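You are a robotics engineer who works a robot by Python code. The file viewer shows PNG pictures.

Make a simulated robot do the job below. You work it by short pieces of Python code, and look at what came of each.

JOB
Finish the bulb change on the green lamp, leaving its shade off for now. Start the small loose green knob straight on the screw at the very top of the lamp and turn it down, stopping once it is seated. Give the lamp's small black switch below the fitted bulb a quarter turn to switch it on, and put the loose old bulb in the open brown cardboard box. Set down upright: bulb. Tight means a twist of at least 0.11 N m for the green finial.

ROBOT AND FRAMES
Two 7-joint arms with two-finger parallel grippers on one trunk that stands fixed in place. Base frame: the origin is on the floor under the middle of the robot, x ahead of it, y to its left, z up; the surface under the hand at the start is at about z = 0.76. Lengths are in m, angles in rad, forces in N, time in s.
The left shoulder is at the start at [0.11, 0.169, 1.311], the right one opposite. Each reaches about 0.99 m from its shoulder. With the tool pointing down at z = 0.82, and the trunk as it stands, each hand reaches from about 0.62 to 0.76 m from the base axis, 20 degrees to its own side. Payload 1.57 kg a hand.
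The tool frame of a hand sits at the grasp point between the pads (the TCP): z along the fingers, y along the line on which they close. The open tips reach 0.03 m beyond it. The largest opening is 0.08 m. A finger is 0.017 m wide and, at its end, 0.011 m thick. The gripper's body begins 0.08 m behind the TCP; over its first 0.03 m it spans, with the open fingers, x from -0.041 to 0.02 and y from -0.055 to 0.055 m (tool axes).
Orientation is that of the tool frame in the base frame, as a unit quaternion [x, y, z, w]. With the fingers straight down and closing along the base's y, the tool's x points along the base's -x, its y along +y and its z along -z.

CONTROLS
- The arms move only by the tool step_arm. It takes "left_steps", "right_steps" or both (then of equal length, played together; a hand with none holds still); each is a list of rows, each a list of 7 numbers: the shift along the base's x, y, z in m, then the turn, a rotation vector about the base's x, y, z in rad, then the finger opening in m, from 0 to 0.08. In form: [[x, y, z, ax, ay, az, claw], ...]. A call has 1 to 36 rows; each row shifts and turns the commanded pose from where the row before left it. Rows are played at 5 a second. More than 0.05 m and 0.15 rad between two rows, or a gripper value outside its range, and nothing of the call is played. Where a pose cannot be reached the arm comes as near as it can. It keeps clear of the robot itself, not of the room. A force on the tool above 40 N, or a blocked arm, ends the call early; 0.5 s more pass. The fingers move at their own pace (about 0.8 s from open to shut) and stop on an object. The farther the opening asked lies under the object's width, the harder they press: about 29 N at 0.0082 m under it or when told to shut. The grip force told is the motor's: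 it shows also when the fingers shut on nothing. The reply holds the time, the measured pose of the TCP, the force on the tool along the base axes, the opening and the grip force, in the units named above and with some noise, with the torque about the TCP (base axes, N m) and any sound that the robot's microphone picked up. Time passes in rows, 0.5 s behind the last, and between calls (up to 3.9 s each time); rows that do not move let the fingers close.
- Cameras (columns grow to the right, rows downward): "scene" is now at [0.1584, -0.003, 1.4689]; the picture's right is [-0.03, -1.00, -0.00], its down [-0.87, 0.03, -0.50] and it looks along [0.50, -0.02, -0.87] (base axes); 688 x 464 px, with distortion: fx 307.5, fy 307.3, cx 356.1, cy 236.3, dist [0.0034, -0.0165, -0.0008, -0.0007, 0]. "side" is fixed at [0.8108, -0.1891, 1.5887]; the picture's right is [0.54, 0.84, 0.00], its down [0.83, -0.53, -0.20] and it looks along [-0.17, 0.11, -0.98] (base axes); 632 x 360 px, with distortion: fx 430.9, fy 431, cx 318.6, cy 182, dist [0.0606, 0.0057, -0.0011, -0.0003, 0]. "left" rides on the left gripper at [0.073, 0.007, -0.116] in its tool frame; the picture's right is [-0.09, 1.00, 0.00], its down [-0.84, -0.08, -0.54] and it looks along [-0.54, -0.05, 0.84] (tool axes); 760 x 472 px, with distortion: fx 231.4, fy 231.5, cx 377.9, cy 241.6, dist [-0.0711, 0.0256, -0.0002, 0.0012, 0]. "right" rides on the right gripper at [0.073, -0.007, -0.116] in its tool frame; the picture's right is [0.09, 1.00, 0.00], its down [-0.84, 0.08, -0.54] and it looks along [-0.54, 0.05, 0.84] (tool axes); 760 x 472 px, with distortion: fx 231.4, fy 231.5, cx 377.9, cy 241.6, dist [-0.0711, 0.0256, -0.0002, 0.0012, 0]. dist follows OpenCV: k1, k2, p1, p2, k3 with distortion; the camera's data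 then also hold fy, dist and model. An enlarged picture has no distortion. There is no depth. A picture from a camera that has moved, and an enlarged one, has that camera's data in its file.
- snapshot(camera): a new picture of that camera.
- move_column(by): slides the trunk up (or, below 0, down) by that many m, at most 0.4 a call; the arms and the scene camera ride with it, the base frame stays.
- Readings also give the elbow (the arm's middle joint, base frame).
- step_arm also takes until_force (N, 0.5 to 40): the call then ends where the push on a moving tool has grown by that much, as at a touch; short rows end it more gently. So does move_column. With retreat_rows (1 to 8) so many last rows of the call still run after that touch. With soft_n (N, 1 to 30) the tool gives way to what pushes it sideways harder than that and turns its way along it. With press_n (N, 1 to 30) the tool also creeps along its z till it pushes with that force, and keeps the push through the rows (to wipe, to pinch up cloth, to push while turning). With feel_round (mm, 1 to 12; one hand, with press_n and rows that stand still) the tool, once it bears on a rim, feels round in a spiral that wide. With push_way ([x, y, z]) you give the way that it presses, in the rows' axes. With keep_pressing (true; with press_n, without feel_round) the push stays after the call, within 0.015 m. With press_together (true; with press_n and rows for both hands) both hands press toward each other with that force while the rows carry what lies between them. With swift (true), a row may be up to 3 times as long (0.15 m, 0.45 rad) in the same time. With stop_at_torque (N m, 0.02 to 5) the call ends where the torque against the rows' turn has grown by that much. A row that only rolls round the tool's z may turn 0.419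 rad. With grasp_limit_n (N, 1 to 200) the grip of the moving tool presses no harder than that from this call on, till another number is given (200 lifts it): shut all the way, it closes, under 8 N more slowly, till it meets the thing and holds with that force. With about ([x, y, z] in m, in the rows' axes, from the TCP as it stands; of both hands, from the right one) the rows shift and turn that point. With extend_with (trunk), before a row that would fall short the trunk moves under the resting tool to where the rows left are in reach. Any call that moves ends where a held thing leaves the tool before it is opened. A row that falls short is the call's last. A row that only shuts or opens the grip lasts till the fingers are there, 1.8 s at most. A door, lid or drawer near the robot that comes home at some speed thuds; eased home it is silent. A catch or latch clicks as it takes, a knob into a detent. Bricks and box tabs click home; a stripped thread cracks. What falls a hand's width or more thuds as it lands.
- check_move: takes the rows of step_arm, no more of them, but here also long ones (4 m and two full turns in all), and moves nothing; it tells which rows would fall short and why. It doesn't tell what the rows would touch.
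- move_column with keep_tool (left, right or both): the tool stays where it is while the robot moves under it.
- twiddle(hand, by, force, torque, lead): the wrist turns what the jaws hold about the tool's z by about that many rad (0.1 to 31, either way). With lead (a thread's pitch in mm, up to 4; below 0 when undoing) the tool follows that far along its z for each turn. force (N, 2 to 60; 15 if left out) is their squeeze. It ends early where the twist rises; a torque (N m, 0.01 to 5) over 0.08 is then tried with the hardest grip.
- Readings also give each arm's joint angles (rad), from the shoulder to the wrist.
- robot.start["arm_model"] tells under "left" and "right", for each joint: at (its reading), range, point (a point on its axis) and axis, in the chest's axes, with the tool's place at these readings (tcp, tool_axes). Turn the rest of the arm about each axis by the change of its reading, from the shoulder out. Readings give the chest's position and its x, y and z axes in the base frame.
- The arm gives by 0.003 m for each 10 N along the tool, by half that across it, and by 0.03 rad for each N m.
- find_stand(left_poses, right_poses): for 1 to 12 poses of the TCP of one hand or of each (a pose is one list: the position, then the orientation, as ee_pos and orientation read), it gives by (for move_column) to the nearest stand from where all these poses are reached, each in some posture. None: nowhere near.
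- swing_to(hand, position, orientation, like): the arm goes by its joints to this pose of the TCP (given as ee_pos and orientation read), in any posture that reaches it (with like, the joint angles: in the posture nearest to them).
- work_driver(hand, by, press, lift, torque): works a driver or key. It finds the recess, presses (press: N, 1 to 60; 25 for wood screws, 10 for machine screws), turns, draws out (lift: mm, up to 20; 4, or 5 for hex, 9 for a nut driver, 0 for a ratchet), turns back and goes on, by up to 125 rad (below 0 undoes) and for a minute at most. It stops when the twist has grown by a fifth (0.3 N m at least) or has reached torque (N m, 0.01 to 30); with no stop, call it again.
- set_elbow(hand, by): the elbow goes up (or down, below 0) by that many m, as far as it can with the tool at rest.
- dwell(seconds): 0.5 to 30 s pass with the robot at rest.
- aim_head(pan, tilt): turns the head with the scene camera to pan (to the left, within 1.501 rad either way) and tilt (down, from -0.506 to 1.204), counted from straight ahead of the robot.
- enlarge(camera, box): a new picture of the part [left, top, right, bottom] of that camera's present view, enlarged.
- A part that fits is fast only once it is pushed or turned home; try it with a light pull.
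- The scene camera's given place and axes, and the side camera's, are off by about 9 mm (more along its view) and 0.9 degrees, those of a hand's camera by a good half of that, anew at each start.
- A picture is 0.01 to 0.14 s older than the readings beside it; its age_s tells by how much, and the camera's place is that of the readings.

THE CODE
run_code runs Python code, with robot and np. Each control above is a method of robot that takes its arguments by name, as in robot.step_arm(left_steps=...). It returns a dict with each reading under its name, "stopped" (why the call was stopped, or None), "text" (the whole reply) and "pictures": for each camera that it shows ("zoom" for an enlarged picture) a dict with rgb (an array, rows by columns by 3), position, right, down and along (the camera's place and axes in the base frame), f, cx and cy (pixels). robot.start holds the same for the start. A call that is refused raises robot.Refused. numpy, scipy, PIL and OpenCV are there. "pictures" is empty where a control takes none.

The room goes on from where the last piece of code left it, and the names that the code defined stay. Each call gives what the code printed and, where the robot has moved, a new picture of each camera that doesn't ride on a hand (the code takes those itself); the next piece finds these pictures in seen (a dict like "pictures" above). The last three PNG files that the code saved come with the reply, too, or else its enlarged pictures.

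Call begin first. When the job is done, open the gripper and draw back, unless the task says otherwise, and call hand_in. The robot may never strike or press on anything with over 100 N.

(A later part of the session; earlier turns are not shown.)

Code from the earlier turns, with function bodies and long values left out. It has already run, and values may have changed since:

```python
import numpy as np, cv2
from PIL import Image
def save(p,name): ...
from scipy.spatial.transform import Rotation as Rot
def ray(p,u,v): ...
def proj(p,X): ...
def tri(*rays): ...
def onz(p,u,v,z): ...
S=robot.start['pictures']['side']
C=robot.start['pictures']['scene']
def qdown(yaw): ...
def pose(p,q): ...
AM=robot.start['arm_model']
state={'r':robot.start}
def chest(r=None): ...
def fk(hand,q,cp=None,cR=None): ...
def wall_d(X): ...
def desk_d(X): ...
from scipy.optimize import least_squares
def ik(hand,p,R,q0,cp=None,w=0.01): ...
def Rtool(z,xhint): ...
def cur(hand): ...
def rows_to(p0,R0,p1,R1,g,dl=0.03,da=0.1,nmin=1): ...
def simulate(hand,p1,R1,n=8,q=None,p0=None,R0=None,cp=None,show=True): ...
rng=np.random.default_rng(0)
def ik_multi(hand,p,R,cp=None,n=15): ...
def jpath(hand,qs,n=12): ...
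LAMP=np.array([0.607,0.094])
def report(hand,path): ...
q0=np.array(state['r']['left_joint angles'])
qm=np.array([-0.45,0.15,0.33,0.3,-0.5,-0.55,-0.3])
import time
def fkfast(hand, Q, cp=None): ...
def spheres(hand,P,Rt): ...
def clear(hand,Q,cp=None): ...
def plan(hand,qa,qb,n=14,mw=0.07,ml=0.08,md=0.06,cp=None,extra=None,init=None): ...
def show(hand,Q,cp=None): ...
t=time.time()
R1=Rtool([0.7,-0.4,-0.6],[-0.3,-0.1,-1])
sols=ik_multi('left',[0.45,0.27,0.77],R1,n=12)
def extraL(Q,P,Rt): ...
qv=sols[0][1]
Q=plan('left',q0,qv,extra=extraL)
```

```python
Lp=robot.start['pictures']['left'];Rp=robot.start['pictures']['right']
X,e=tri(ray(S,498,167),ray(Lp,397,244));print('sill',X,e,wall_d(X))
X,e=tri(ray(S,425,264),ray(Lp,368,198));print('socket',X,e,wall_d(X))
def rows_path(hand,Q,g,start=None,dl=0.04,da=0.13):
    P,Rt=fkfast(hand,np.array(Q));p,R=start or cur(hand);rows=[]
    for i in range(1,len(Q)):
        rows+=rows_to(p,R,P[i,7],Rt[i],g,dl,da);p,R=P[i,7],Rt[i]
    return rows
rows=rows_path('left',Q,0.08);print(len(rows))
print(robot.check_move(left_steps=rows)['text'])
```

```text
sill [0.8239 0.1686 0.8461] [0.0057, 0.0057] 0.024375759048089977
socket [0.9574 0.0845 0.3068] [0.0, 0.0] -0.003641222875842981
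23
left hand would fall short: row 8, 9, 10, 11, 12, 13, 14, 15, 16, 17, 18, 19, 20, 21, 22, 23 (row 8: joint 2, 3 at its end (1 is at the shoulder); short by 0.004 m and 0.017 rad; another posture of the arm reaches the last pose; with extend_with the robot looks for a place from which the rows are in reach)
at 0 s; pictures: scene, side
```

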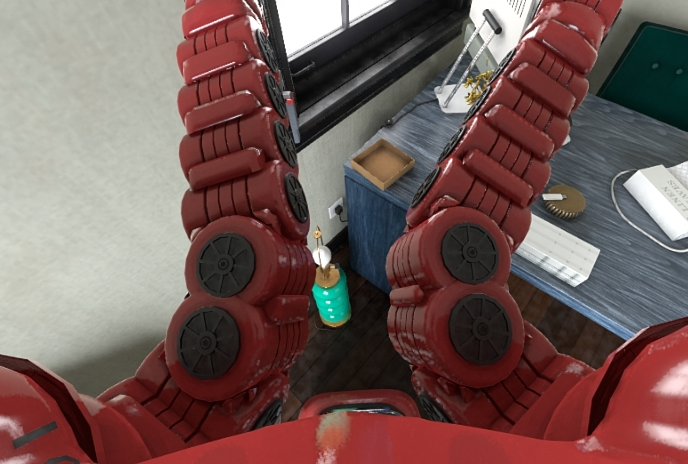

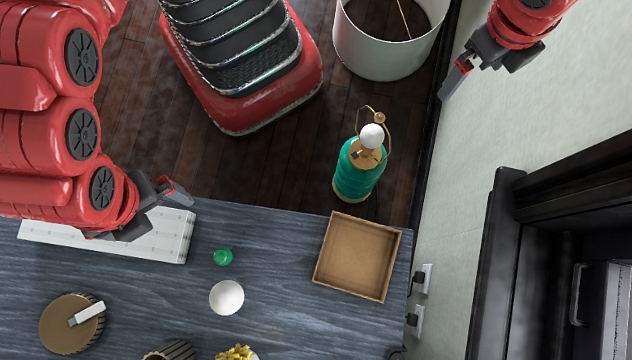

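```python
def upd(r,quiet=False):
    if 'left_ee_pos' in r: state['r']={**state['r'],**r}
    if not quiet: print(r['text'])
    return r
def hop(hand,q,quiet=True):
    P,Rt=fk(hand,q)
    r=robot.swing_to(hand=hand,position=[float(x) for x in P[-1]],orientation=[float(x) for x in Rot.from_matrix(Rt).as_quat()],like=[float(x) for x in q])
    upd(r,quiet)
    qq=r[hand+'_joint angles'];P2,_=fk(hand,qq)
    print('stop',r['stopped'],'q',np.round(qq,2),'want',np.round(q,2),'tcp',r[hand+'_ee_pos'],'fk',np.round(P2[-1],4),'el',r[hand+'_elbow'],np.round(P2[3],3),'F',r[hand+'_ft_force'],'t',r['clock'])
    return r
r=hop('left',Q[2],False)
```

```text
clock: 1.4
left_ee_pos: [0.7156, 0.1262, 0.9555]
left_orientation: [-0.063, 0.998, -0.013, 0.016]
left_ft_force: [0.5, -0.3, 0.0]
left_torque: [0.01, 0.04, -0.03]
left_grip_width: 0.0798
left_finger_force: 0.1
left_joint angles: [-0.565, 0.578, 0.339, 0.024, -0.077, -0.588, 0.0]
left_elbow: [0.5085, 0.1085, 1.2144]
right_ee_pos: [0.6293, -0.337, 1.0044]
right_orientation: [0.001, 1.0, 0.0, -0.001]
right_ft_force: [0.1, -0.2, -0.1]
right_torque: [-0.01, 0.0, 0.01]
right_grip_width: 0.08
right_finger_force: 0.2
right_joint angles: [-0.595, 0.648, 0.579, 0.04, -0.356, -0.623, -0.646]
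right_elbow: [0.4703, -0.2186, 1.254]
trunk travel left (down, up): [-0.625, 0.265]
chest position: [0.0045, -0.0012, 1.23]
chest axes: [[1.0, 0.0, -0.0036], [0.0, 1.0, 0.0004], [0.0036, -0.0004, 1.0]]
head pan, tilt: [-0.035, 1.044]
stop None q [-0.56  0.58  0.34  0.02 -0.08 -0.59  0.  ] want [-0.63  0.55  0.39  0.09 -0.02 -0.65 -0.03] tcp [0.7156, 0.1262, 0.9555] fk [0.7161 0.1225 0.9552] el [0.5085, 0.1085, 1.2144] [0.517 0.105 1.216] F [0.5, -0.3, 0.0] t 1.4
at 1 s; pictures: scene, side
```

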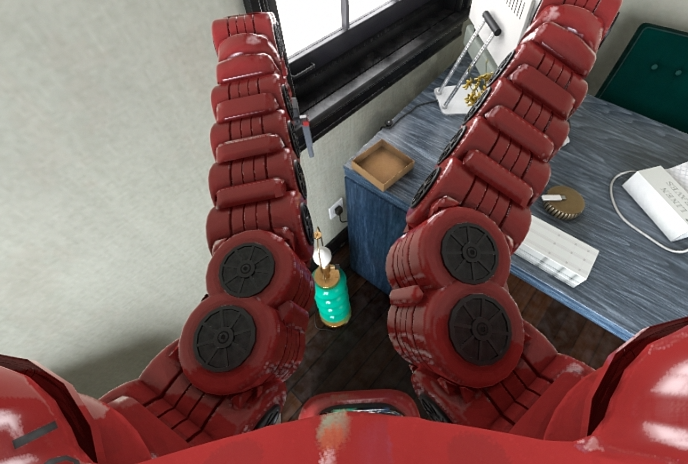

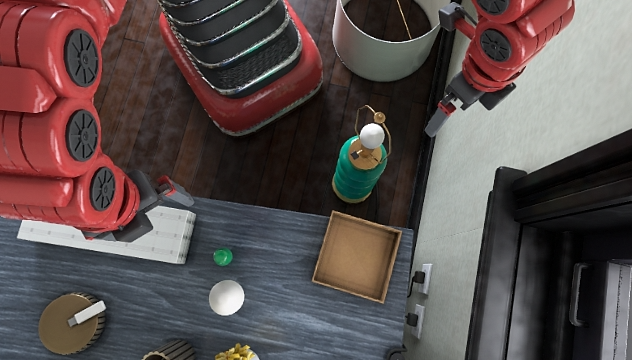

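```python
def segok(hand,qb,n=12,cp=None):
    Qs=np.linspace(np.array(state['r'][hand+'_joint angles']),qb,n)
    w,dl,dd,db,P,Rt=clear(hand,Qs,cp)
    print('seg clearance wall %.3f lamp %.3f desk %.3f body %.3f'%(w.min(),dl.min(),dd.min(),db.min()))
    return w.min(),dl.min(),dd.min()
c=segok('left',Q[6])
if min(c)>0.045: r=hop('left',Q[6])
```

```text
seg clearance wall 0.043 lamp 0.103 desk 0.152 body 0.102
at 1 s; pictures: none, as the robot has not moved
```

```python
Q=plan('left',state['r']['left_joint angles'],qv,extra=extraL,mw=0.08);show('left',Q)
c=segok('left',Q[4])
if min(c)>0.05: r=hop('left',Q[4])
```

```text
0 [-0.56  0.58  0.34  0.02 -0.08 -0.59  0.  ] tcp [0.72 0.12 0.96] z [ 0.03 -0.02 -1.  ] wr [0.71 0.13 1.17] el [0.52 0.1  1.22] w0.07 l0.19 d0.21 b0.11
1 [-0.61  0.53  0.36  0.07  0.01 -0.62  0.01] tcp [0.72 0.11 0.93] z [ 0.03 -0.02 -1.  ] wr [0.71 0.11 1.15] el [0.52 0.09 1.17] w0.08 l0.17 d0.18 b0.11
2 [-0.62  0.48  0.38  0.12  0.15 -0.64  0.01] tcp [0.72 0.11 0.91] z [ 0.05 -0.05 -1.  ] wr [0.71 0.12 1.12] el [0.51 0.1  1.13] w0.08 l0.14 d0.16 b0.11
3 [-0.61  0.43  0.4   0.17  0.33 -0.66  0.  ] tcp [0.72 0.1  0.89] z [ 0.09 -0.09 -0.99] wr [0.7  0.12 1.1 ] el [0.5  0.12 1.1 ] w0.08 l0.12 d0.15 b0.10
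4 [-0.58  0.38  0.42  0.22  0.54 -0.66  0.  ] tcp [0.72 0.1  0.87] z [ 0.13 -0.15 -0.98] wr [0.69 0.13 1.08] el [0.49 0.15 1.06] w0.08 l0.11 d0.14 b0.10
5 [-0.53  0.34  0.44  0.27  0.75 -0.66 -0.01] tcp [0.71 0.11 0.86] z [ 0.18 -0.22 -0.96] wr [0.67 0.15 1.06] el [0.48 0.18 1.03] w0.08 l0.09 d0.15 b0.10
6 [-0.44  0.3   0.45  0.32  0.95 -0.66 -0.05] tcp [0.69 0.12 0.85] z [ 0.22 -0.28 -0.94] wr [0.64 0.18 1.05] el [0.46 0.23 1.01] w0.08 l0.08 d0.17 b0.10
7 [-0.34  0.26  0.46  0.36  1.12 -0.64 -0.1 ] tcp [0.67 0.13 0.85] z [ 0.27 -0.34 -0.9 ] wr [0.61 0.21 1.04] el [0.43 0.27 0.99] w0.08 l0.08 d0.19 b0.10
8 [-0.22  0.23  0.46  0.4   1.27 -0.6  -0.15] tcp [0.65 0.15 0.85] z [ 0.33 -0.41 -0.85] wr [0.58 0.24 1.03] el [0.4  0.31 0.98] w0.08 l0.08 d0.22 b0.10
9 [-0.09  0.2   0.46  0.43  1.39 -0.57 -0.18] tcp [0.62 0.18 0.84] z [ 0.39 -0.47 -0.79] wr [0.54 0.28 1.01] el [0.36 0.35 0.96] w0.08 l0.08 d0.26 b0.10
10 [ 0.05  0.17  0.46  0.45  1.48 -0.53 -0.19] tcp [0.59 0.2  0.84] z [ 0.45 -0.51 -0.73] wr [0.49 0.31 0.99] el [0.31 0.38 0.95] w0.09 l0.08 d0.29 b0.10
11 [ 0.18  0.14  0.45  0.48  1.55 -0.49 -0.18] tcp [0.55 0.22 0.83] z [ 0.51 -0.54 -0.67] wr [0.45 0.33 0.97] el [0.26 0.4  0.94] w0.10 l0.08 d0.32 b0.09
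12 [ 0.29  0.1   0.44  0.5   1.54 -0.45 -0.22] tcp [0.52 0.23 0.81] z [ 0.57 -0.52 -0.63] wr [0.4  0.35 0.95] el [0.21 0.41 0.92] w0.11 l0.08 d0.35 b0.09
13 [ 0.39  0.05  0.44  0.52  1.51 -0.42 -0.27] tcp [0.49 0.25 0.79] z [ 0.64 -0.47 -0.61] wr [0.35 0.35 0.92] el [0.16 0.4  0.91] w0.12 l0.09 d0.39 b0.08
14 [ 0.49  0.01  0.43  0.53  1.45 -0.38 -0.32] tcp [0.45 0.27 0.78] z [ 0.7 -0.4 -0.6] wr [0.3  0.35 0.9 ] el [0.11 0.39 0.91] w0.14 l0.12 d0.42 b0.07
seg clearance wall 0.063 lamp 0.106 desk 0.141 body 0.102
stop None q [-0.63  0.43  0.41  0.12  0.39 -0.58 -0.13] want [-0.58  0.38  0.42  0.22  0.54 -0.66  0.  ] tcp [0.7203, 0.1007, 0.8679] fk [0.7258 0.0927 0.8538] el [0.4882, 0.1284, 1.109] [0.501 0.119 1.096] F [0.1, 0.5, 0.1] t 3.1
at 3 s; pictures: scene, side
```

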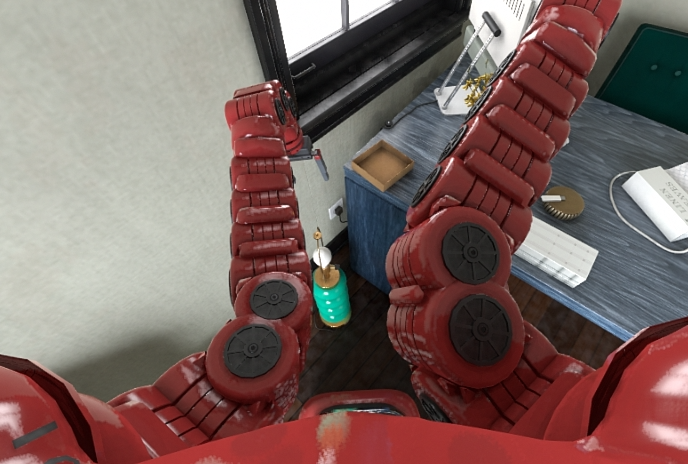

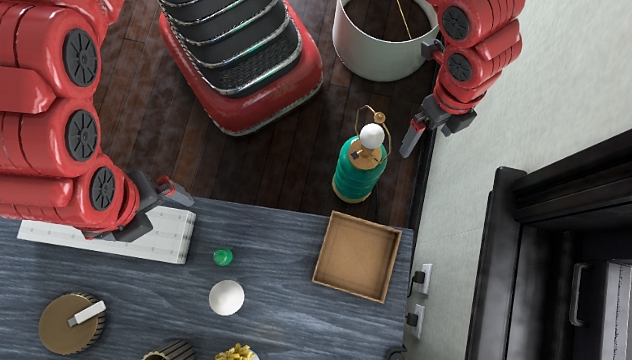

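```python
LOG=[]
def upd(r,quiet=False):
    if 'left_ee_pos' in r:
        state['r']={**state['r'],**r};LOG.append({k:v for k,v in r.items() if k not in('pictures','text')})
    if not quiet: print(r['text'])
    return r
LOG.append({k:v for k,v in robot.start.items() if k not in('pictures','text')});LOG.append({k:v for k,v in state['r'].items() if k not in('pictures','text')})
for i in [7,9,11]:
    c=segok('left',Q[i])
    if min(c)<0.05: break
    r=hop('left',Q[i])
    if r['stopped']: break
```

```text
seg clearance wall 0.047 lamp 0.082 desk 0.122 body 0.099
at 3 s; pictures: none, as the robot has not moved
```

```python
for i in [6,8,10,12]:
    c=segok('left',Q[i])
    if min(c)<0.04: break
    r=hop('left',Q[i])
    if r['stopped']: break
```

```text
seg clearance wall 0.062 lamp 0.087 desk 0.122 body 0.100
stop None q [-0.52  0.29  0.5   0.26  0.95 -0.61 -0.2 ] want [-0.44  0.3   0.45  0.32  0.95 -0.66 -0.05] tcp [0.6895, 0.1185, 0.8537] fk [0.6937 0.13   0.823 ] el [0.4437, 0.2049, 1.0479] [0.451 0.217 1.015] F [0.1, -0.5, 0.7] t 5.5
seg clearance wall 0.062 lamp 0.063 desk 0.161 body 0.093
stop None q [-0.17  0.19  0.48  0.38  1.3  -0.57 -0.29] want [-0.22  0.23  0.46  0.4   1.27 -0.6  -0.15] tcp [0.6446, 0.1531, 0.8463] fk [0.6262 0.1928 0.7991] el [0.3795, 0.2973, 0.9996] [0.366 0.337 0.957] F [-0.4, 0.1, 1.2] t 7.0
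seg clearance wall 0.063 lamp 0.040 desk 0.253 body 0.093
at 7 s; pictures: scene, side
```

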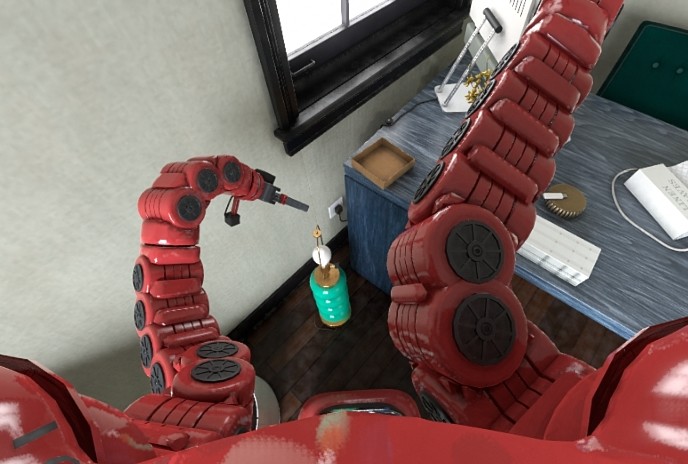

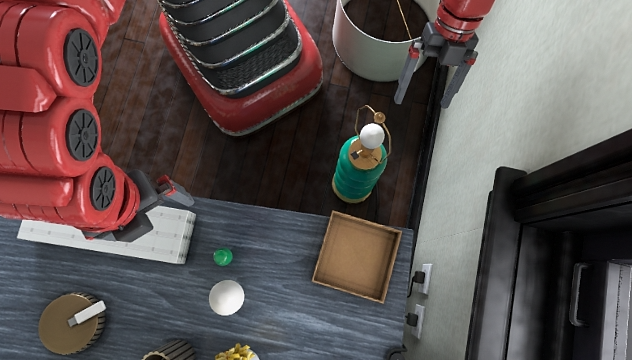

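```python
def snap(c): return robot.snapshot(camera=c)['pictures'][c]
def zoom(c,X=None,half=40,box=None,p=None):
    if box is None:
        p=p or snap(c);u,v=proj(p,X);H,W=p['rgb'].shape[:2];hw=half*W/H
        box=[max(0,u-hw),max(0,v-half),min(W,u+hw),min(H,v+half)]
    z=robot.enlarge(camera=c,box=[int(round(b)) for b in box])['pictures']['zoom']
    return z
def brief(r,hand):
    print('stop',r['stopped'],'| t',r['clock'],'p',r[hand+'_ee_pos'],'q',r[hand+'_orientation'],'F',r[hand+'_ft_force'],'T',r[hand+'_torque'],'w',r[hand+'_grip_width'],r[hand+'_finger_force'],'j',r[hand+'_joint angles'],'el',r[hand+'_elbow'],'chest',r['chest position'])
    for l in r['text'].split('\n'):
        k=l.split(':')[0]
        if not(k.startswith('left_') or k.startswith('right_') or k.startswith('chest') or k.startswith('head') or k.startswith('trunk travel') or k=='clock'): print('  >>',l)
def step(hand,rows,**kw):
    r=robot.step_arm(**{hand+'_steps':rows},**kw);upd(r,True);brief(r,hand);return r
def chk(hand,rows):
    t=robot.check_move(**{hand+'_steps':rows})['text'];print('check:',t);return 'short' not in t
def move(hand,p1,R1=None,g=0.08,dl=0.025,da=0.1,check=True,**kw):
    p0,R0=cur(hand);R1=R0 if R1 is None else R1
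    rows=rows_to(p0,R0,p1,R1,g,dl,da)
    if check and not chk(hand,rows): return None
    return step(hand,rows,**kw)
SCREW=np.array([0.608,0.094,0.73])
La=snap('left');save(La,'a.png')
La_z=zoom('left',SCREW,40,p=La);save(La_z,'b.png')
p0,R0=cur('left')
RV=Rtool([0.7,-0.45,-0.55],[-0.3,-0.1,-1])
Rm=Rot.from_rotvec(0.4*Rot.from_matrix(RV@R0.T).as_rotvec()).as_matrix()@R0
rows=rows_to(p0,R0,[0.56,0.21,0.85],Rm,0.08)+rows_to(np.array([0.56,0.21,0.85]),Rm,[0.46,0.25,0.80],RV,0.08)
chk('left',rows)
```

```text
check: every row is in reach
at 7 s; pictures: scene, side, a.png, b.png
```

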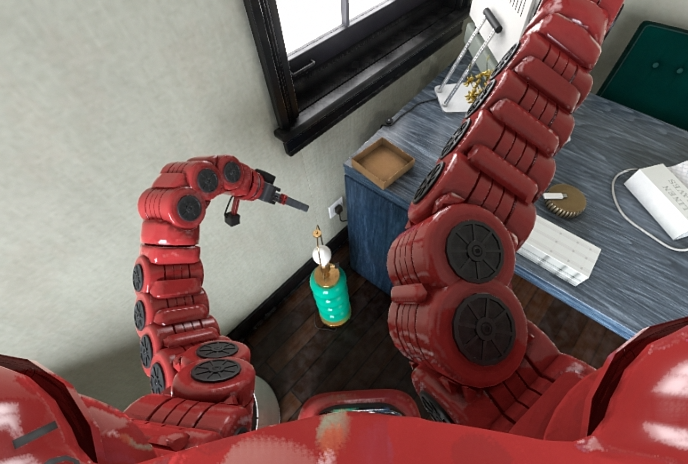

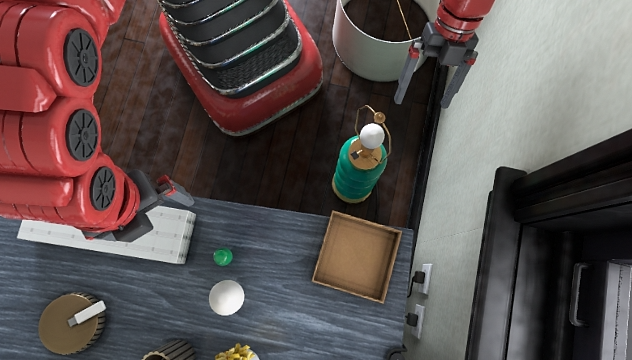

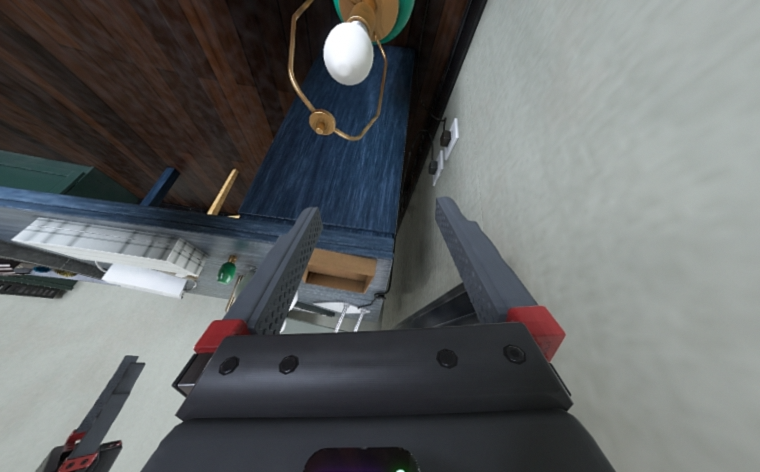

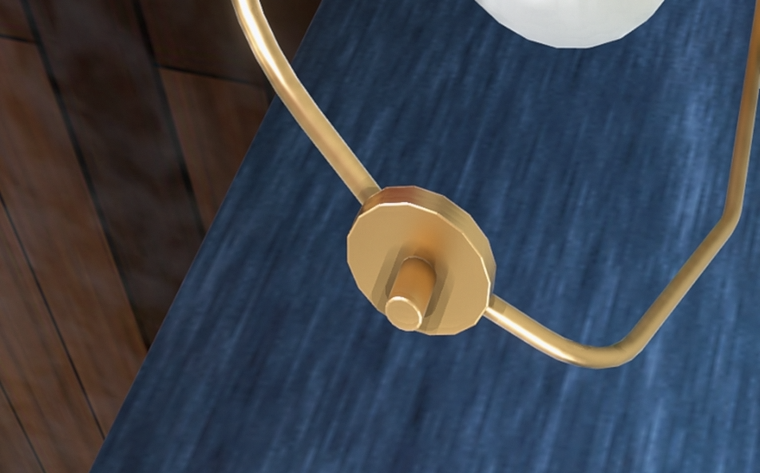

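```python
r=step('left',rows)
Lb=snap('left');save(Lb,'a.png')
Lb_z=zoom('left',SCREW,40,p=Lb);save(Lb_z,'b.png')
```

```text
stop None | t 9.2 p [0.4614, 0.2469, 0.8012] q [0.137, 0.87, -0.192, 0.434] F [0.2, -0.2, 0.4] T [0.03, 0.02, -0.01] w 0.0798 0.1 j [0.796, -0.044, 0.48, 0.564, 1.724, -0.379, -0.611] el [0.092, 0.3362, 0.9091] chest [0.0027, 0.0009, 1.2218]
  >> left joints allow a turn about the tool's z of: [2.269, -3.665]
at 9 s; pictures: scene, side, a.png, b.png
```

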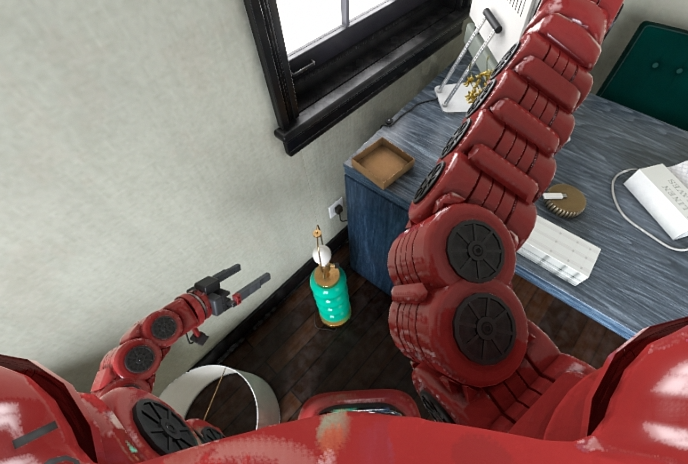

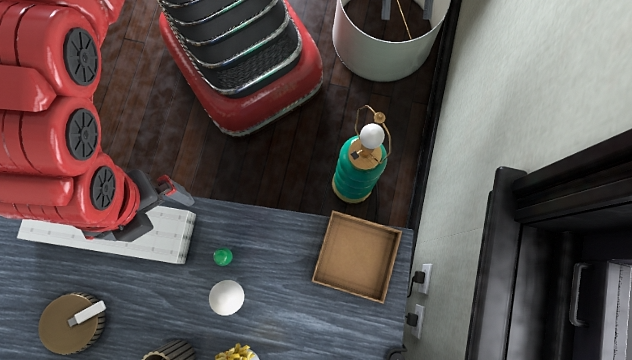

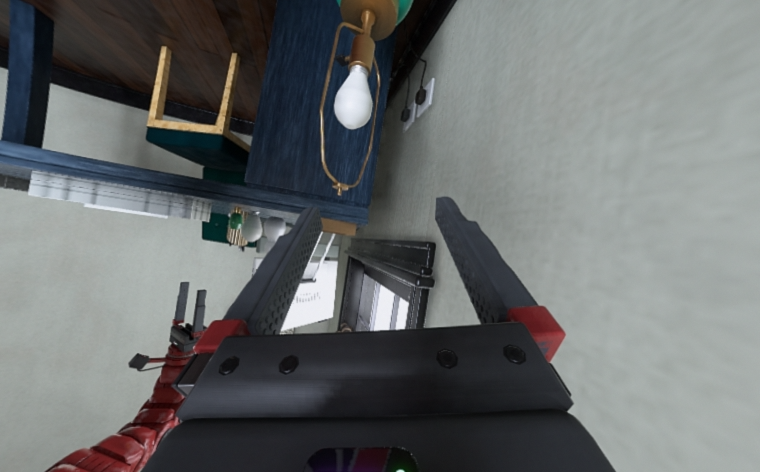

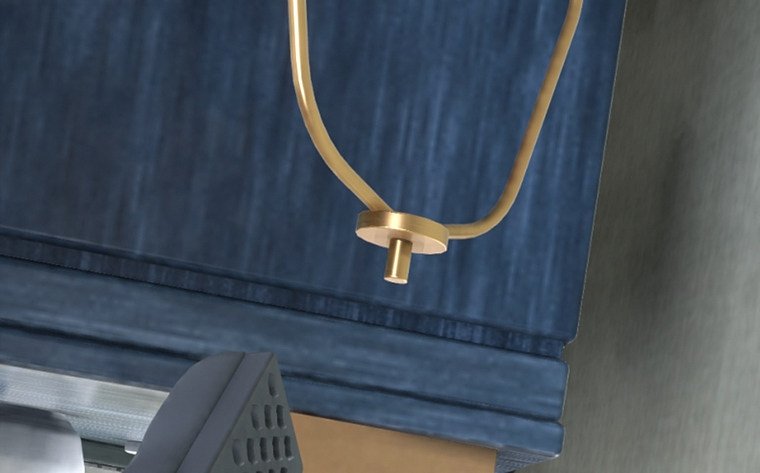

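```python
print('top',tri(ray(Lb_z,396,280),ray(La_z,403,314)))
print('base',tri(ray(Lb_z,401,237),ray(La_z,418,271)))
d=np.linalg.norm(Lb_z['position']-SCREW);print(Lb_z['f'],d,'dia',23/Lb_z['f']*d,'disc',92/Lb_z['f']*d)
Lf=zoom('left',box=[200,195,300,257]);save(Lf,'a.png')
FIN=np.array([0.6976,-0.314,0.7585])
RG=Rot.from_quat(qdown(-0.36)).as_matrix()
p0,R0=cur('right')
chk('right',rows_to(p0,R0,[0.6976,-0.314,0.90],RG,0.08)+rows_to(np.array([0.6976,-0.314,0.90]),RG,[0.6976,-0.314,0.795],RG,0.08))
```

```text
top (array([0.6152, 0.0926, 0.7382]), [0.0001, 0.0001])
base (array([0.6154, 0.0919, 0.7269]), [0.0001, 0.0001])
1328.6 0.3508689498944015 dia 0.006074052271241333 disc 0.024296209084965333
check: every row is in reach
at 9 s; pictures: scene, side, a.png
```

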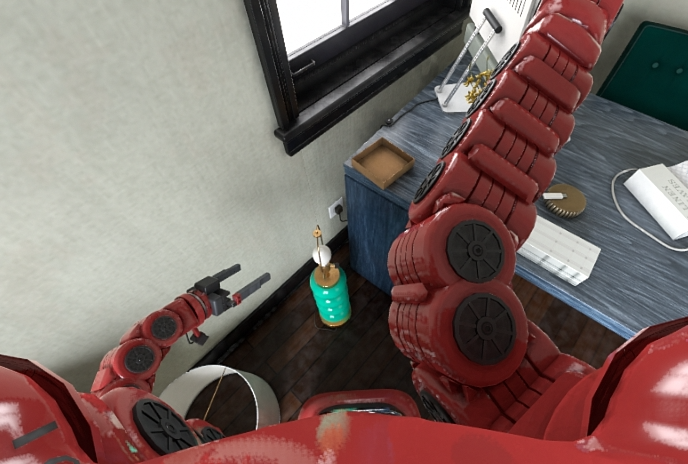

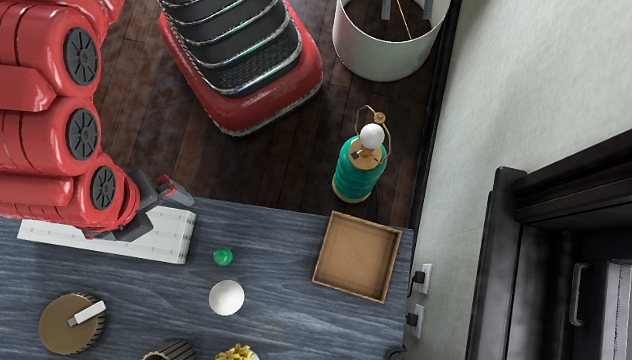

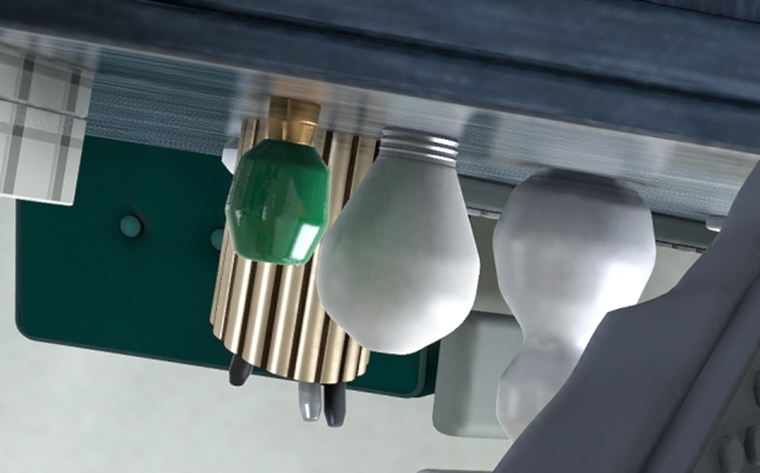

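```python
CAL=[]
def calshot(hand='right'):
    r=robot.snapshot(camera=hand);p=r['pictures'][hand]
    CAL.append((p,cur(hand)));return p
calshot()
r=move('right',[0.69,-0.314,0.93],RG)
upd(robot.dwell(seconds=0.5),True)
p=calshot();save(p,'a.png')
z=zoom('right',FIN+[0,0,0.03],50,p=p);save(z,'b.png')
print(robot.snapshot(camera='right').keys())
```

```text
check: every row is in reach
stop None | t 11.2 p [0.6893, -0.3158, 0.9324] q [0.177, 0.984, -0.003, -0.002] F [-0.3, -0.3, -0.9] T [0.01, 0.02, 0.02] w 0.08 0.0 j [-0.255, 0.586, 0.337, 0.002, -0.122, -0.574, -0.073] el [0.5114, -0.236, 1.2047] chest [0.0039, 0.0011, 1.2199]
  >> right joints allow a turn about the tool's z of: [2.967, -2.967]
dict_keys(['stopped', 'text', 'taken', 'pictures'])
at 12 s; pictures: scene, side, a.png, b.png
```

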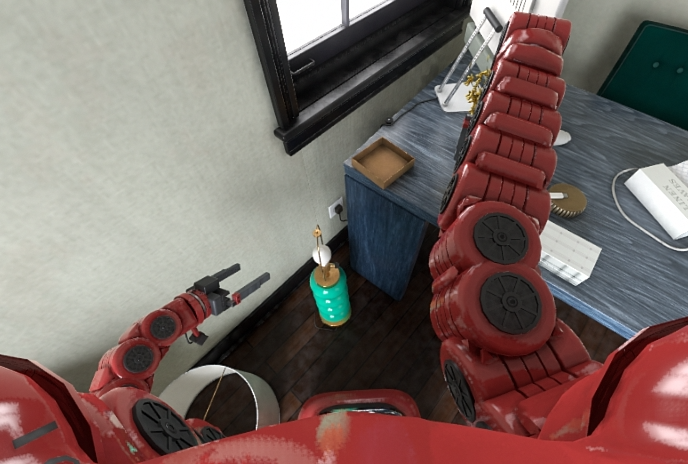

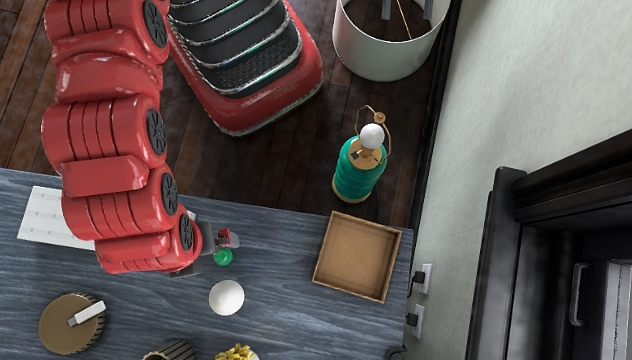

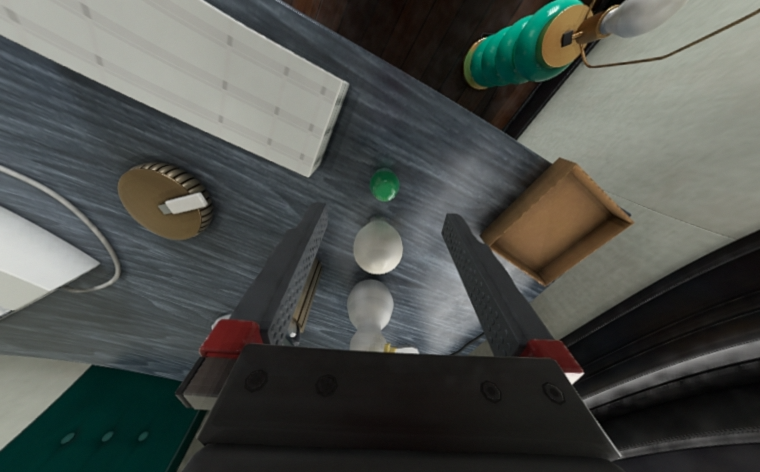

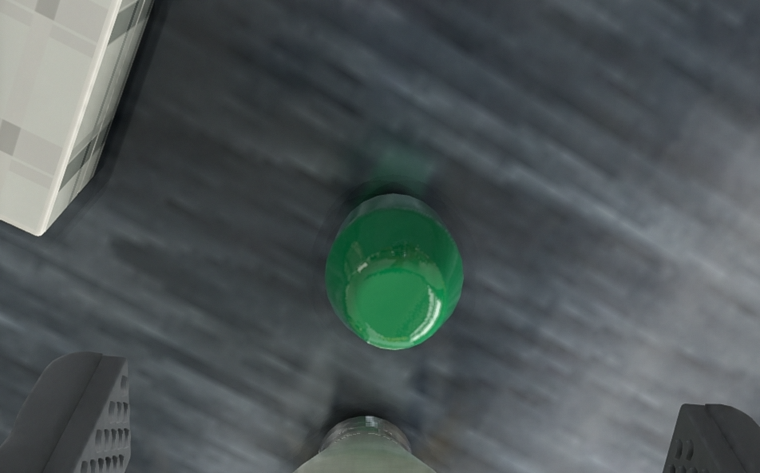

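```python
print('flowers',tri(ray(S,235,352),ray(C,479,85)))
def settle(t=0.6): return upd(robot.dwell(seconds=t),True)
shots=[]
for yaw,pp in [(0.5,[0.69,-0.314,0.93]),(1.2,[0.69,-0.314,0.93]),(-1.1,[0.69,-0.314,0.93]),(-1.8,[0.69,-0.314,0.93])]:
    r=move('right',pp,Rot.from_quat(qdown(yaw)).as_matrix(),da=0.14)
    if r is None or r['stopped']: break
    settle();p=calshot();shots.append((p,zoom('right',FIN+[0,0,0.03],50,p=p)))
im=np.vstack([np.hstack([shots[0][0]['rgb'],shots[1][0]['rgb']]),np.hstack([shots[2][0]['rgb'],shots[3][0]['rgb']])])
Image.fromarray(im).save('a.png')
```

```text
flowers (array([ 0.8375, -0.3276,  1.0077]), [0.0029, 0.0029])
check: every row is in reach
stop None | t 13.5 p [0.6897, -0.313, 0.9306] q [-0.248, 0.969, 0.004, 0.001] F [0.1, -0.5, 0.7] T [0.02, 0.0, 0.02] w 0.08 0.0 j [-0.258, 0.572, 0.34, 0.021, -0.086, -0.59, -0.934] el [0.5092, -0.231, 1.1951] chest [0.003, 0.0007, 1.2168]
  >> right joints allow a turn about the tool's z of: [3.84, -2.094]
check: every row is in reach
stop None | t 16.0 p [0.6893, -0.3133, 0.9301] q [-0.565, 0.825, 0.0, 0.002] F [-0.3, -0.2, 0.3] T [0.01, -0.02, 0.02] w 0.08 0.1 j [-0.276, 0.572, 0.351, 0.021, -0.091, -0.588, -1.641] el [0.5098, -0.2317, 1.1949] chest [0.0031, 0.0006, 1.2168]
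  >> right joints allow a turn about the tool's z of: [4.538, -1.396]
check: every row is in reach
stop None | t 20.5 p [0.6924, -0.3147, 0.9294] q [0.525, 0.851, -0.003, -0.002] F [0.3, -0.1, -0.6] T [0.02, 0.0, 0.02] w 0.08 0.1 j [-0.225, 0.569, 0.318, 0.024, -0.086, -0.593, 0.684] el [0.5124, -0.234, 1.192] chest [0.0032, 0.0007, 1.2168]
  >> right joints allow a turn about the tool's z of: [2.269, -3.665]
check: every row is in reach
stop None | t 22.6 p [0.6881, -0.3132, 0.9307] q [0.784, 0.621, 0.0, 0.001] F [-0.2, -0.3, 0.5] T [0.0, 0.01, -0.02] w 0.08 0.0 j [-0.286, 0.567, 0.356, 0.028, -0.086, -0.593, 1.361] el [0.5101, -0.2279, 1.1945] chest [0.0032, 0.0005, 1.2168]
  >> right joints allow a turn about the tool's z of: [1.571, -4.363]
at 23 s; pictures: scene, side, a.png
```

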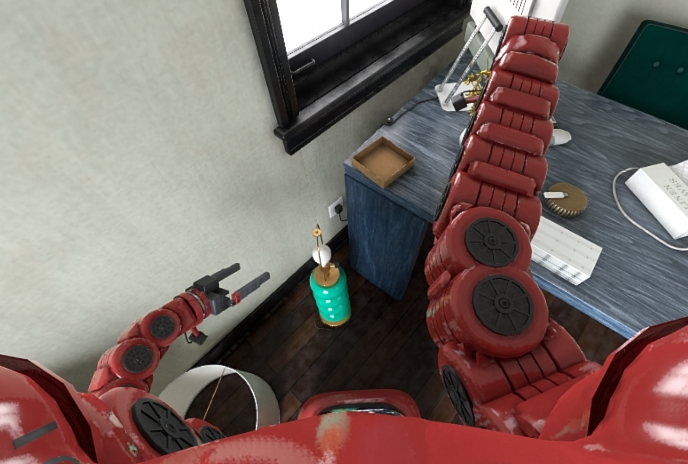

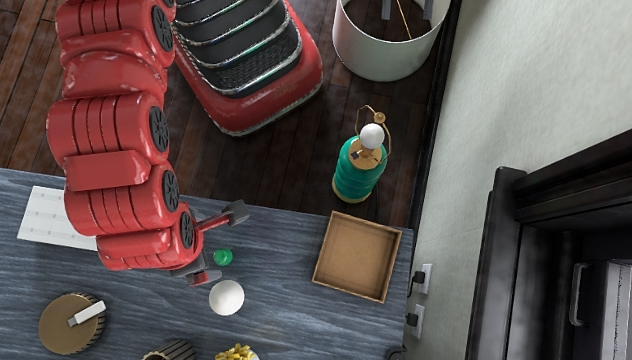

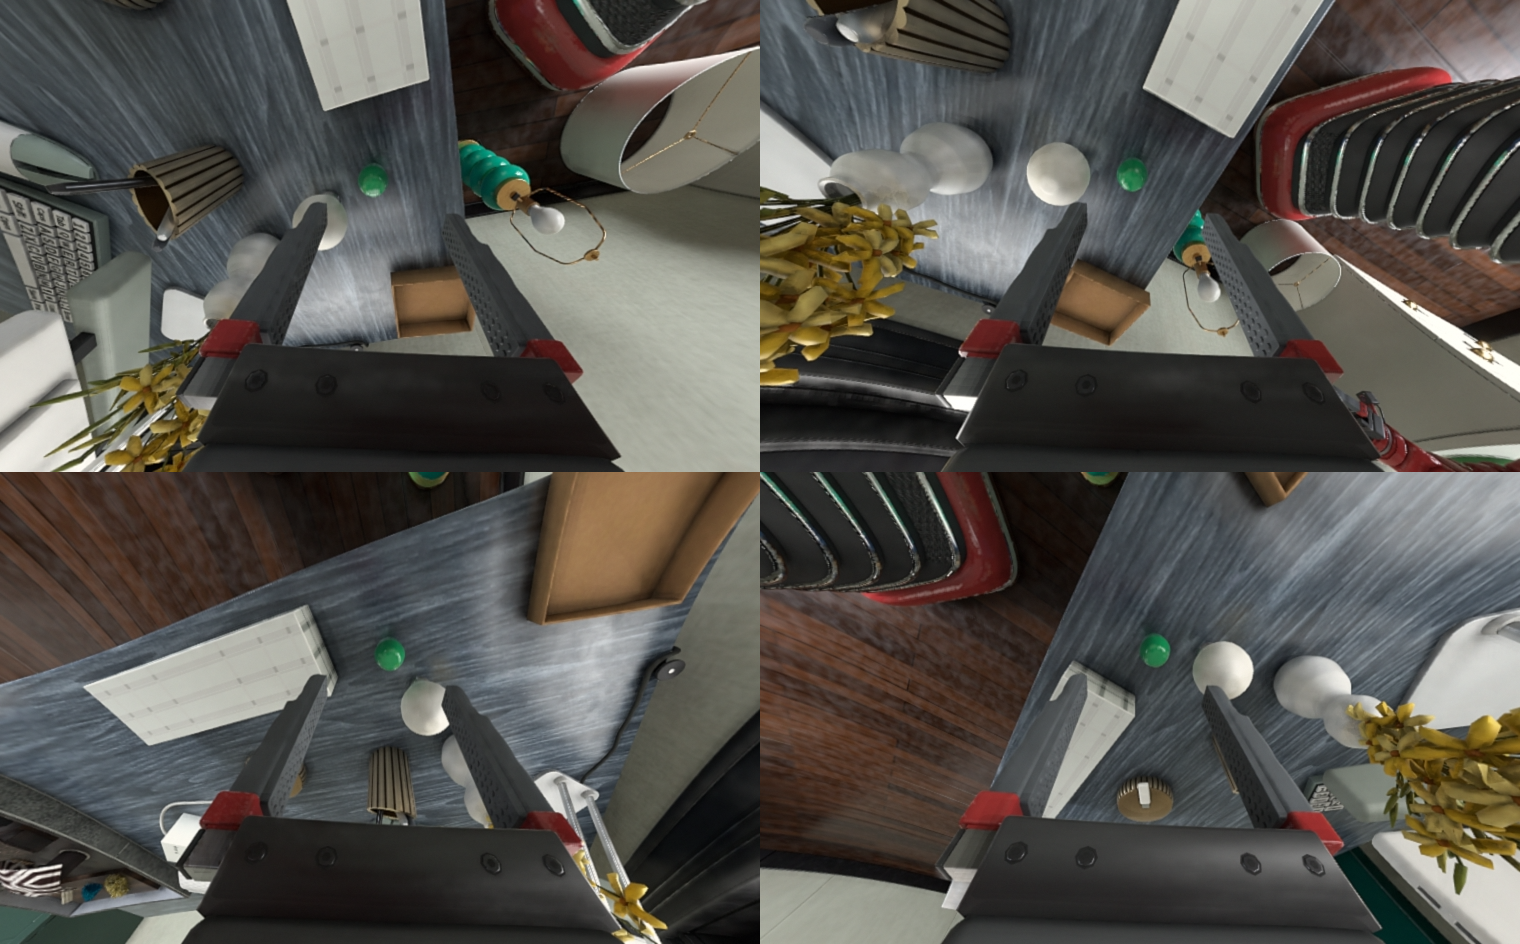

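```python
from scipy.sparse import lil_matrix
Kh=np.array([[231.4,0,377.9],[0,231.5,241.6],[0,0,1]]);Dh=np.array([-0.0711,0.0256,-0.0002,0.0012,0])
def camR(p): 
    M=np.c_[p['right'],p['down'],p['along']];U,_,Vt=np.linalg.svd(M);return U@Vt
def gmask(hand):
    m=np.full((472,760),255,np.uint8)
    poly=np.array([[165,472],[170,385],[195,320],[255,285],[305,195],[335,195],[335,240],[305,325],[465,325],[430,240],[428,190],[465,190],[530,295],[590,330],[630,472]])
    cv2.fillPoly(m,[poly],0);return m
sift=cv2.SIFT_create(nfeatures=6000,contrastThreshold=0.012)
def rectified(p,hand,z0=0.758,res=0.0007,ctr=(0.72,-0.3),half=0.35):
    n=int(2*half/res);xs=ctr[0]-half+np.arange(n)*res;ys=ctr[1]-half+np.arange(n)*res
    X=np.stack(np.meshgrid(xs,ys,indexing='ij')+[np.full((n,n),z0)] if isinstance(np.meshgrid(xs,ys),list) else list(np.meshgrid(xs,ys,indexing='ij'))+[np.full((n,n),z0)],-1)
    c=(X-p['position'])@camR(p);x=c[...,0]/c[...,2];y=c[...,1]/c[...,2];r2=x*x+y*y
    k1,k2,p1,p2,_=Dh;rad=1+k1*r2+k2*r2*r2
    u=(x*rad+2*p1*x*y+p2*(r2+2*x*x))*231.4+377.9;v=(y*rad+p1*(r2+2*y*y)+2*p2*x*y)*231.5+241.6
    bad=(c[...,2]<0.02)|(r2>4)
    u[bad]=-10;v[bad]=-10
    u=u.astype(np.float32);v=v.astype(np.float32)
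    g=cv2.remap(cv2.cvtColor(p['rgb'],cv2.COLOR_RGB2GRAY),u,v,cv2.INTER_CUBIC);m=cv2.remap(gmask(hand),u,v,cv2.INTER_NEAREST)
    return g,m,u,v
RE=[rectified(p,'right') for p,_ in CAL]
Image.fromarray(np.vstack([np.hstack([(g*(m>0))[::2,::2] for g,m,_,_ in RE[:3]]),np.hstack([(g*(m>0))[::2,::2] for g,m,_,_ in RE[3:6]])])).save('a.png')
feats=[]
for g,m,u,v in RE:
    k,d=sift.detectAndCompute(g,cv2.erode(m,np.ones((9,9),np.uint8)))
    xy=np.array([q.pt for q in k],np.float32)
    uv=np.c_[cv2.remap(u,xy[:,0:1].copy(),xy[:,1:2].copy(),cv2.INTER_LINEAR),cv2.remap(v,xy[:,0:1].copy(),xy[:,1:2].copy(),cv2.INTER_LINEAR)]
    feats.append((xy,uv,d));print(len(k))
M=[]
bf=cv2.BFMatcher()
for i in range(len(CAL)):
    for j in range(i+1,len(CAL)):
        ms=bf.knnMatch(feats[i][2],feats[j][2],k=2);n=0
        for a,b in ms:
            if a.distance<0.75*b.distance and np.linalg.norm(feats[i][0][a.queryIdx]-feats[j][0][a.trainIdx])<60:
                M.append((i,j,feats[i][1][a.queryIdx],feats[j][1][a.trainIdx]));n+=1
        print(i,j,n,end='; ')
```

```text
1593
1554
2229
2169
2177
2591
0 1 256; 0 2 199; 0 3 52; 0 4 88; 0 5 126; 1 2 160; 1 3 80; 1 4 147; 1 5 143; 2 3 238; 2 4 106; 2 5 126; 3 4 97; 3 5 114; 4 5 317;
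at 23 s; pictures: a.png
```

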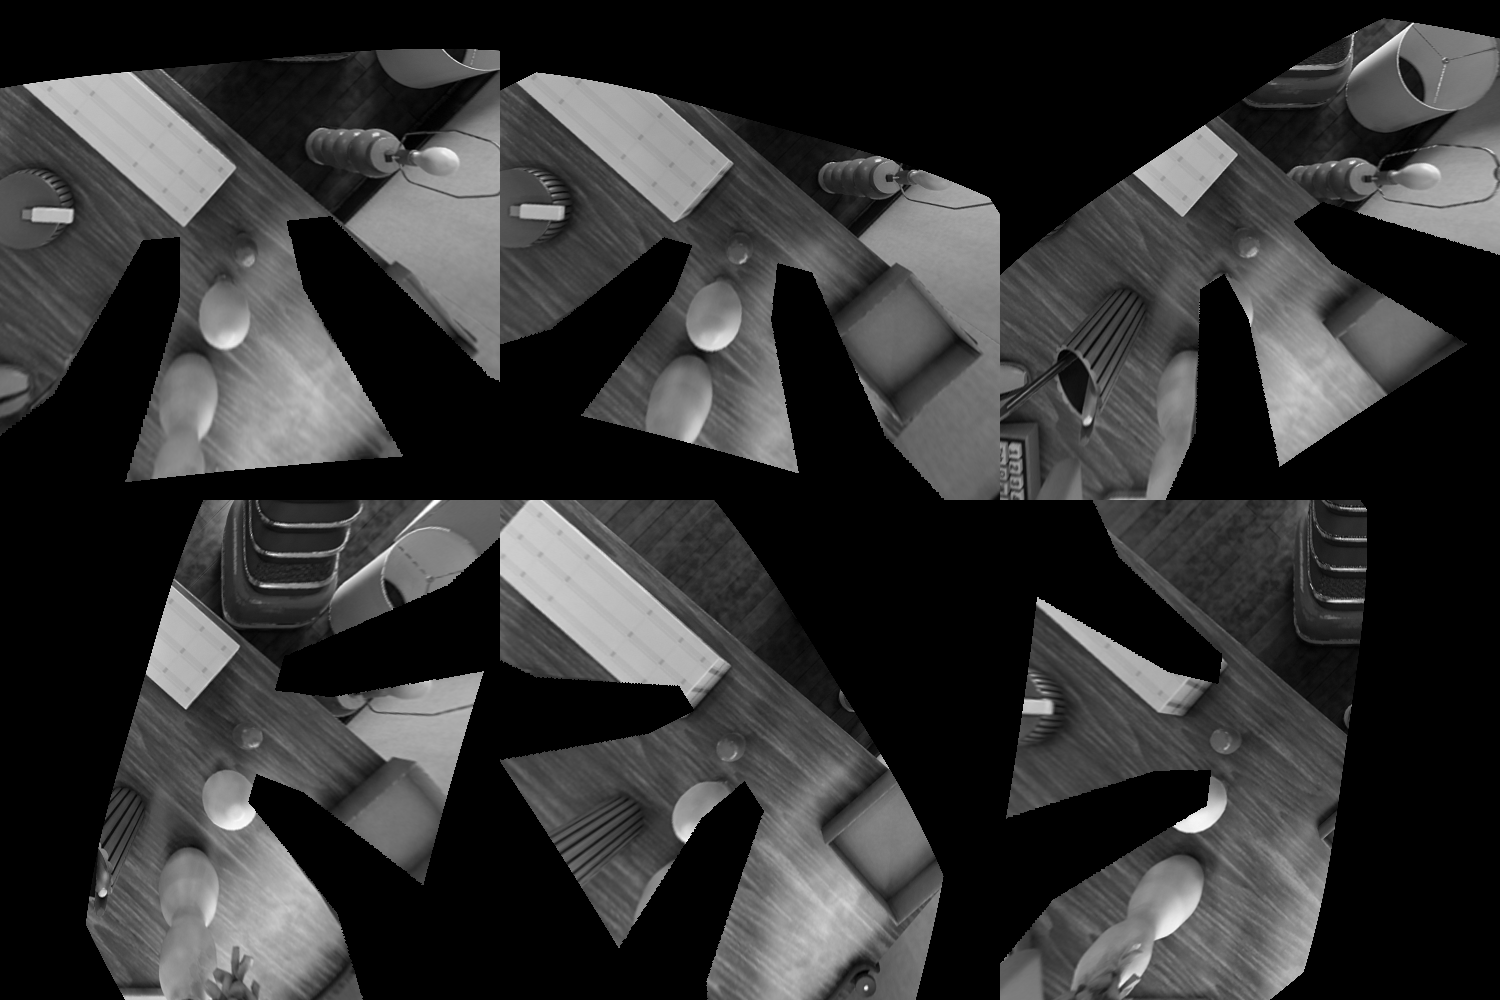

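```python
for rv,pp in [([0,0,0],[0.68,-0.30,0.93]),([0,-0.45,0],[0.70,-0.29,0.93]),([0.35,-0.15,0],[0.68,-0.26,0.92]),([-0.35,-0.15,0],[0.68,-0.31,0.92])]:
    r=move('right',pp,Rot.from_rotvec(rv).as_matrix()@RG,da=0.14)
    if r is None: continue
    if r['stopped']: break
    settle();p=calshot()
def build_matches(CAL,hand,**kw):
    feats=[]
    for p,_ in CAL:
        g,m,u,v=rectified(p,hand,**kw)
        k,d=sift.detectAndCompute(g,cv2.erode(m,np.ones((9,9),np.uint8)))
        xy=np.array([q.pt for q in k],np.float32)
        uv=np.c_[cv2.remap(u,xy[:,0:1].copy(),xy[:,1:2].copy(),cv2.INTER_LINEAR),cv2.remap(v,xy[:,0:1].copy(),xy[:,1:2].copy(),cv2.INTER_LINEAR)]
        n=cv2.undistortPointsIter(uv[:,None,:].astype(float),Kh,Dh,None,None,(3,100,1e-9))[:,0]
        feats.append((xy,np.c_[n,np.ones(len(n))],d))
    I=[];J=[];A=[];B=[]
    for i in range(len(CAL)):
        for j in range(i+1,len(CAL)):
            for a,b in bf.knnMatch(feats[i][2],feats[j][2],k=2):
                if a.distance<0.72*b.distance and np.linalg.norm(feats[i][0][a.queryIdx]-feats[j][0][a.trainIdx])<60:
                    I.append(i);J.append(j);A.append(feats[i][1][a.queryIdx]);B.append(feats[j][1][a.trainIdx])
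    return map(np.array,(I,J,A,B))
I,J,A,B=build_matches(CAL,'right');print(len(I))
Rs=np.array([camR(p) for p,_ in CAL]);Ts=np.array([p['position'] for p,_ in CAL]);N=len(CAL)
def poses(x):
    dR=Rot.from_rotvec(x[3:6]).as_matrix();e=x[6:].reshape(N,6)
    R=Rot.from_rotvec(e[:,3:]).as_matrix()@Rs@dR;T=Ts+Rs@x[:3]+e[:,:3];return R,T
def epi(x):
    R,T=poses(x);a=np.einsum('nij,nj->ni',R[I],A);b=np.einsum('nij,nj->ni',R[J],B);t=T[J]-T[I]
    e=np.einsum('ni,ni->n',np.cross(a,b),t)
    ga=np.einsum('nji,nj->ni',R[I],np.cross(b,t))[:,:2];gb=np.einsum('nji,nj->ni',R[J],np.cross(t,a))[:,:2]
    return e/np.sqrt((ga**2).sum(1)+(gb**2).sum(1))*231.4
def fres(x):
    e=epi(x)/0.3;e=np.sign(e)*np.sqrt(np.log1p(e*e))
    pe=x[6:].reshape(N,6)
    return np.r_[e,x[:3]/0.005,x[3:6]/0.01,pe[:,:3].ravel()/0.0003,pe[:,3:].ravel()/0.001]
s=least_squares(fres,np.zeros(6+6*N),x_scale=0.001)
print(s.x[:6],np.median(np.abs(epi(np.zeros(6+6*N)))),np.median(np.abs(epi(s.x))))
print(np.sqrt(np.diag(np.linalg.inv(s.jac.T@s.jac)))[:6]);print(s.x[6:].reshape(N,6))
```

```text
check: every row is in reach
stop None | t 25.9 p [0.6792, -0.2986, 0.929] q [0.181, 0.984, 0.001, -0.002] F [0.1, 0.4, -0.1] T [0.0, 0.0, -0.03] w 0.08 0.1 j [-0.401, 0.59, 0.421, 0.005, -0.15, -0.576, -0.089] el [0.5035, -0.2151, 1.1997] chest [0.0029, 0.0007, 1.215]
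  >> right joints allow a turn about the tool's z of: [2.967, -2.967]
check: every row is in reach
stop None | t 28.4 p [0.7006, -0.2919, 0.933] q [0.172, 0.959, 0.038, 0.221] F [0.0, 0.2, 0.4] T [0.03, 0.0, -0.05] w 0.08 0.0 j [-0.419, 0.283, 0.642, 0.295, 0.97, -0.597, 0.304] el [0.4105, -0.2798, 1.08] chest [0.0022, 0.0, 1.2183]
  >> right joints allow a turn about the tool's z of: [2.618, -3.316]
check: every row is in reach
stop None | t 30.5 p [0.6786, -0.2589, 0.9195] q [0.174, 0.966, 0.185, 0.041] F [-0.1, 0.1, 0.0] T [0.02, 0.01, -0.01] w 0.08 0.2 j [-0.281, 0.41, 0.475, 0.18, 0.749, -0.686, 0.075] el [0.4628, -0.2806, 1.1139] chest [0.003, 0.0007, 1.2296]
  >> right joints allow a turn about the tool's z of: [3.142, -2.967]
check: every row is in reach
stop None | t 32.9 p [0.6821, -0.3111, 0.921] q [0.177, 0.966, -0.156, 0.107] F [0.2, -0.1, 0.5] T [0.01, 0.03, -0.02] w 0.08 0.0 j [-0.592, 0.358, 0.529, 0.23, 0.169, -0.649, 0.101] el [0.4626, -0.1889, 1.0957] chest [0.0027, 0.0009, 1.2242]
  >> right joints allow a turn about the tool's z of: [2.967, -3.142]
6379
[-0.0046 -0.001   0.0019  0.     -0.0024  0.0016] 1.5467805184499488 0.14202780868621362
[0.0002 0.0004 0.0005 0.0006 0.001  0.0013]
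[[-0.0001  0.0001  0.0001  0.0002 -0.0007 -0.0013]
 [-0.0001 -0.0007 -0.0004  0.0004  0.0008  0.0018]
 [ 0.      0.0004  0.0005 -0.     -0.0012 -0.0007]
 [-0.      0.0003  0.0008  0.     -0.0003 -0.0009]
 [-0.0006 -0.0004 -0.0008  0.0005  0.0015 -0.0003]
 [ 0.0007  0.0007 -0.0004  0.0002  0.0003 -0.0005]
 [ 0.0007  0.0006  0.0003  0.0011 -0.0004  0.0013]
 [-0.0002  0.0002  0.0006  0.0001 -0.0008  0.002 ]
 [-0.0002 -0.0004  0.0003  0.     -0.0008 -0.0009]
 [-0.0003 -0.0008 -0.0011  0.      0.0011 -0.0009]]
at 33 s; pictures: scene, side
```

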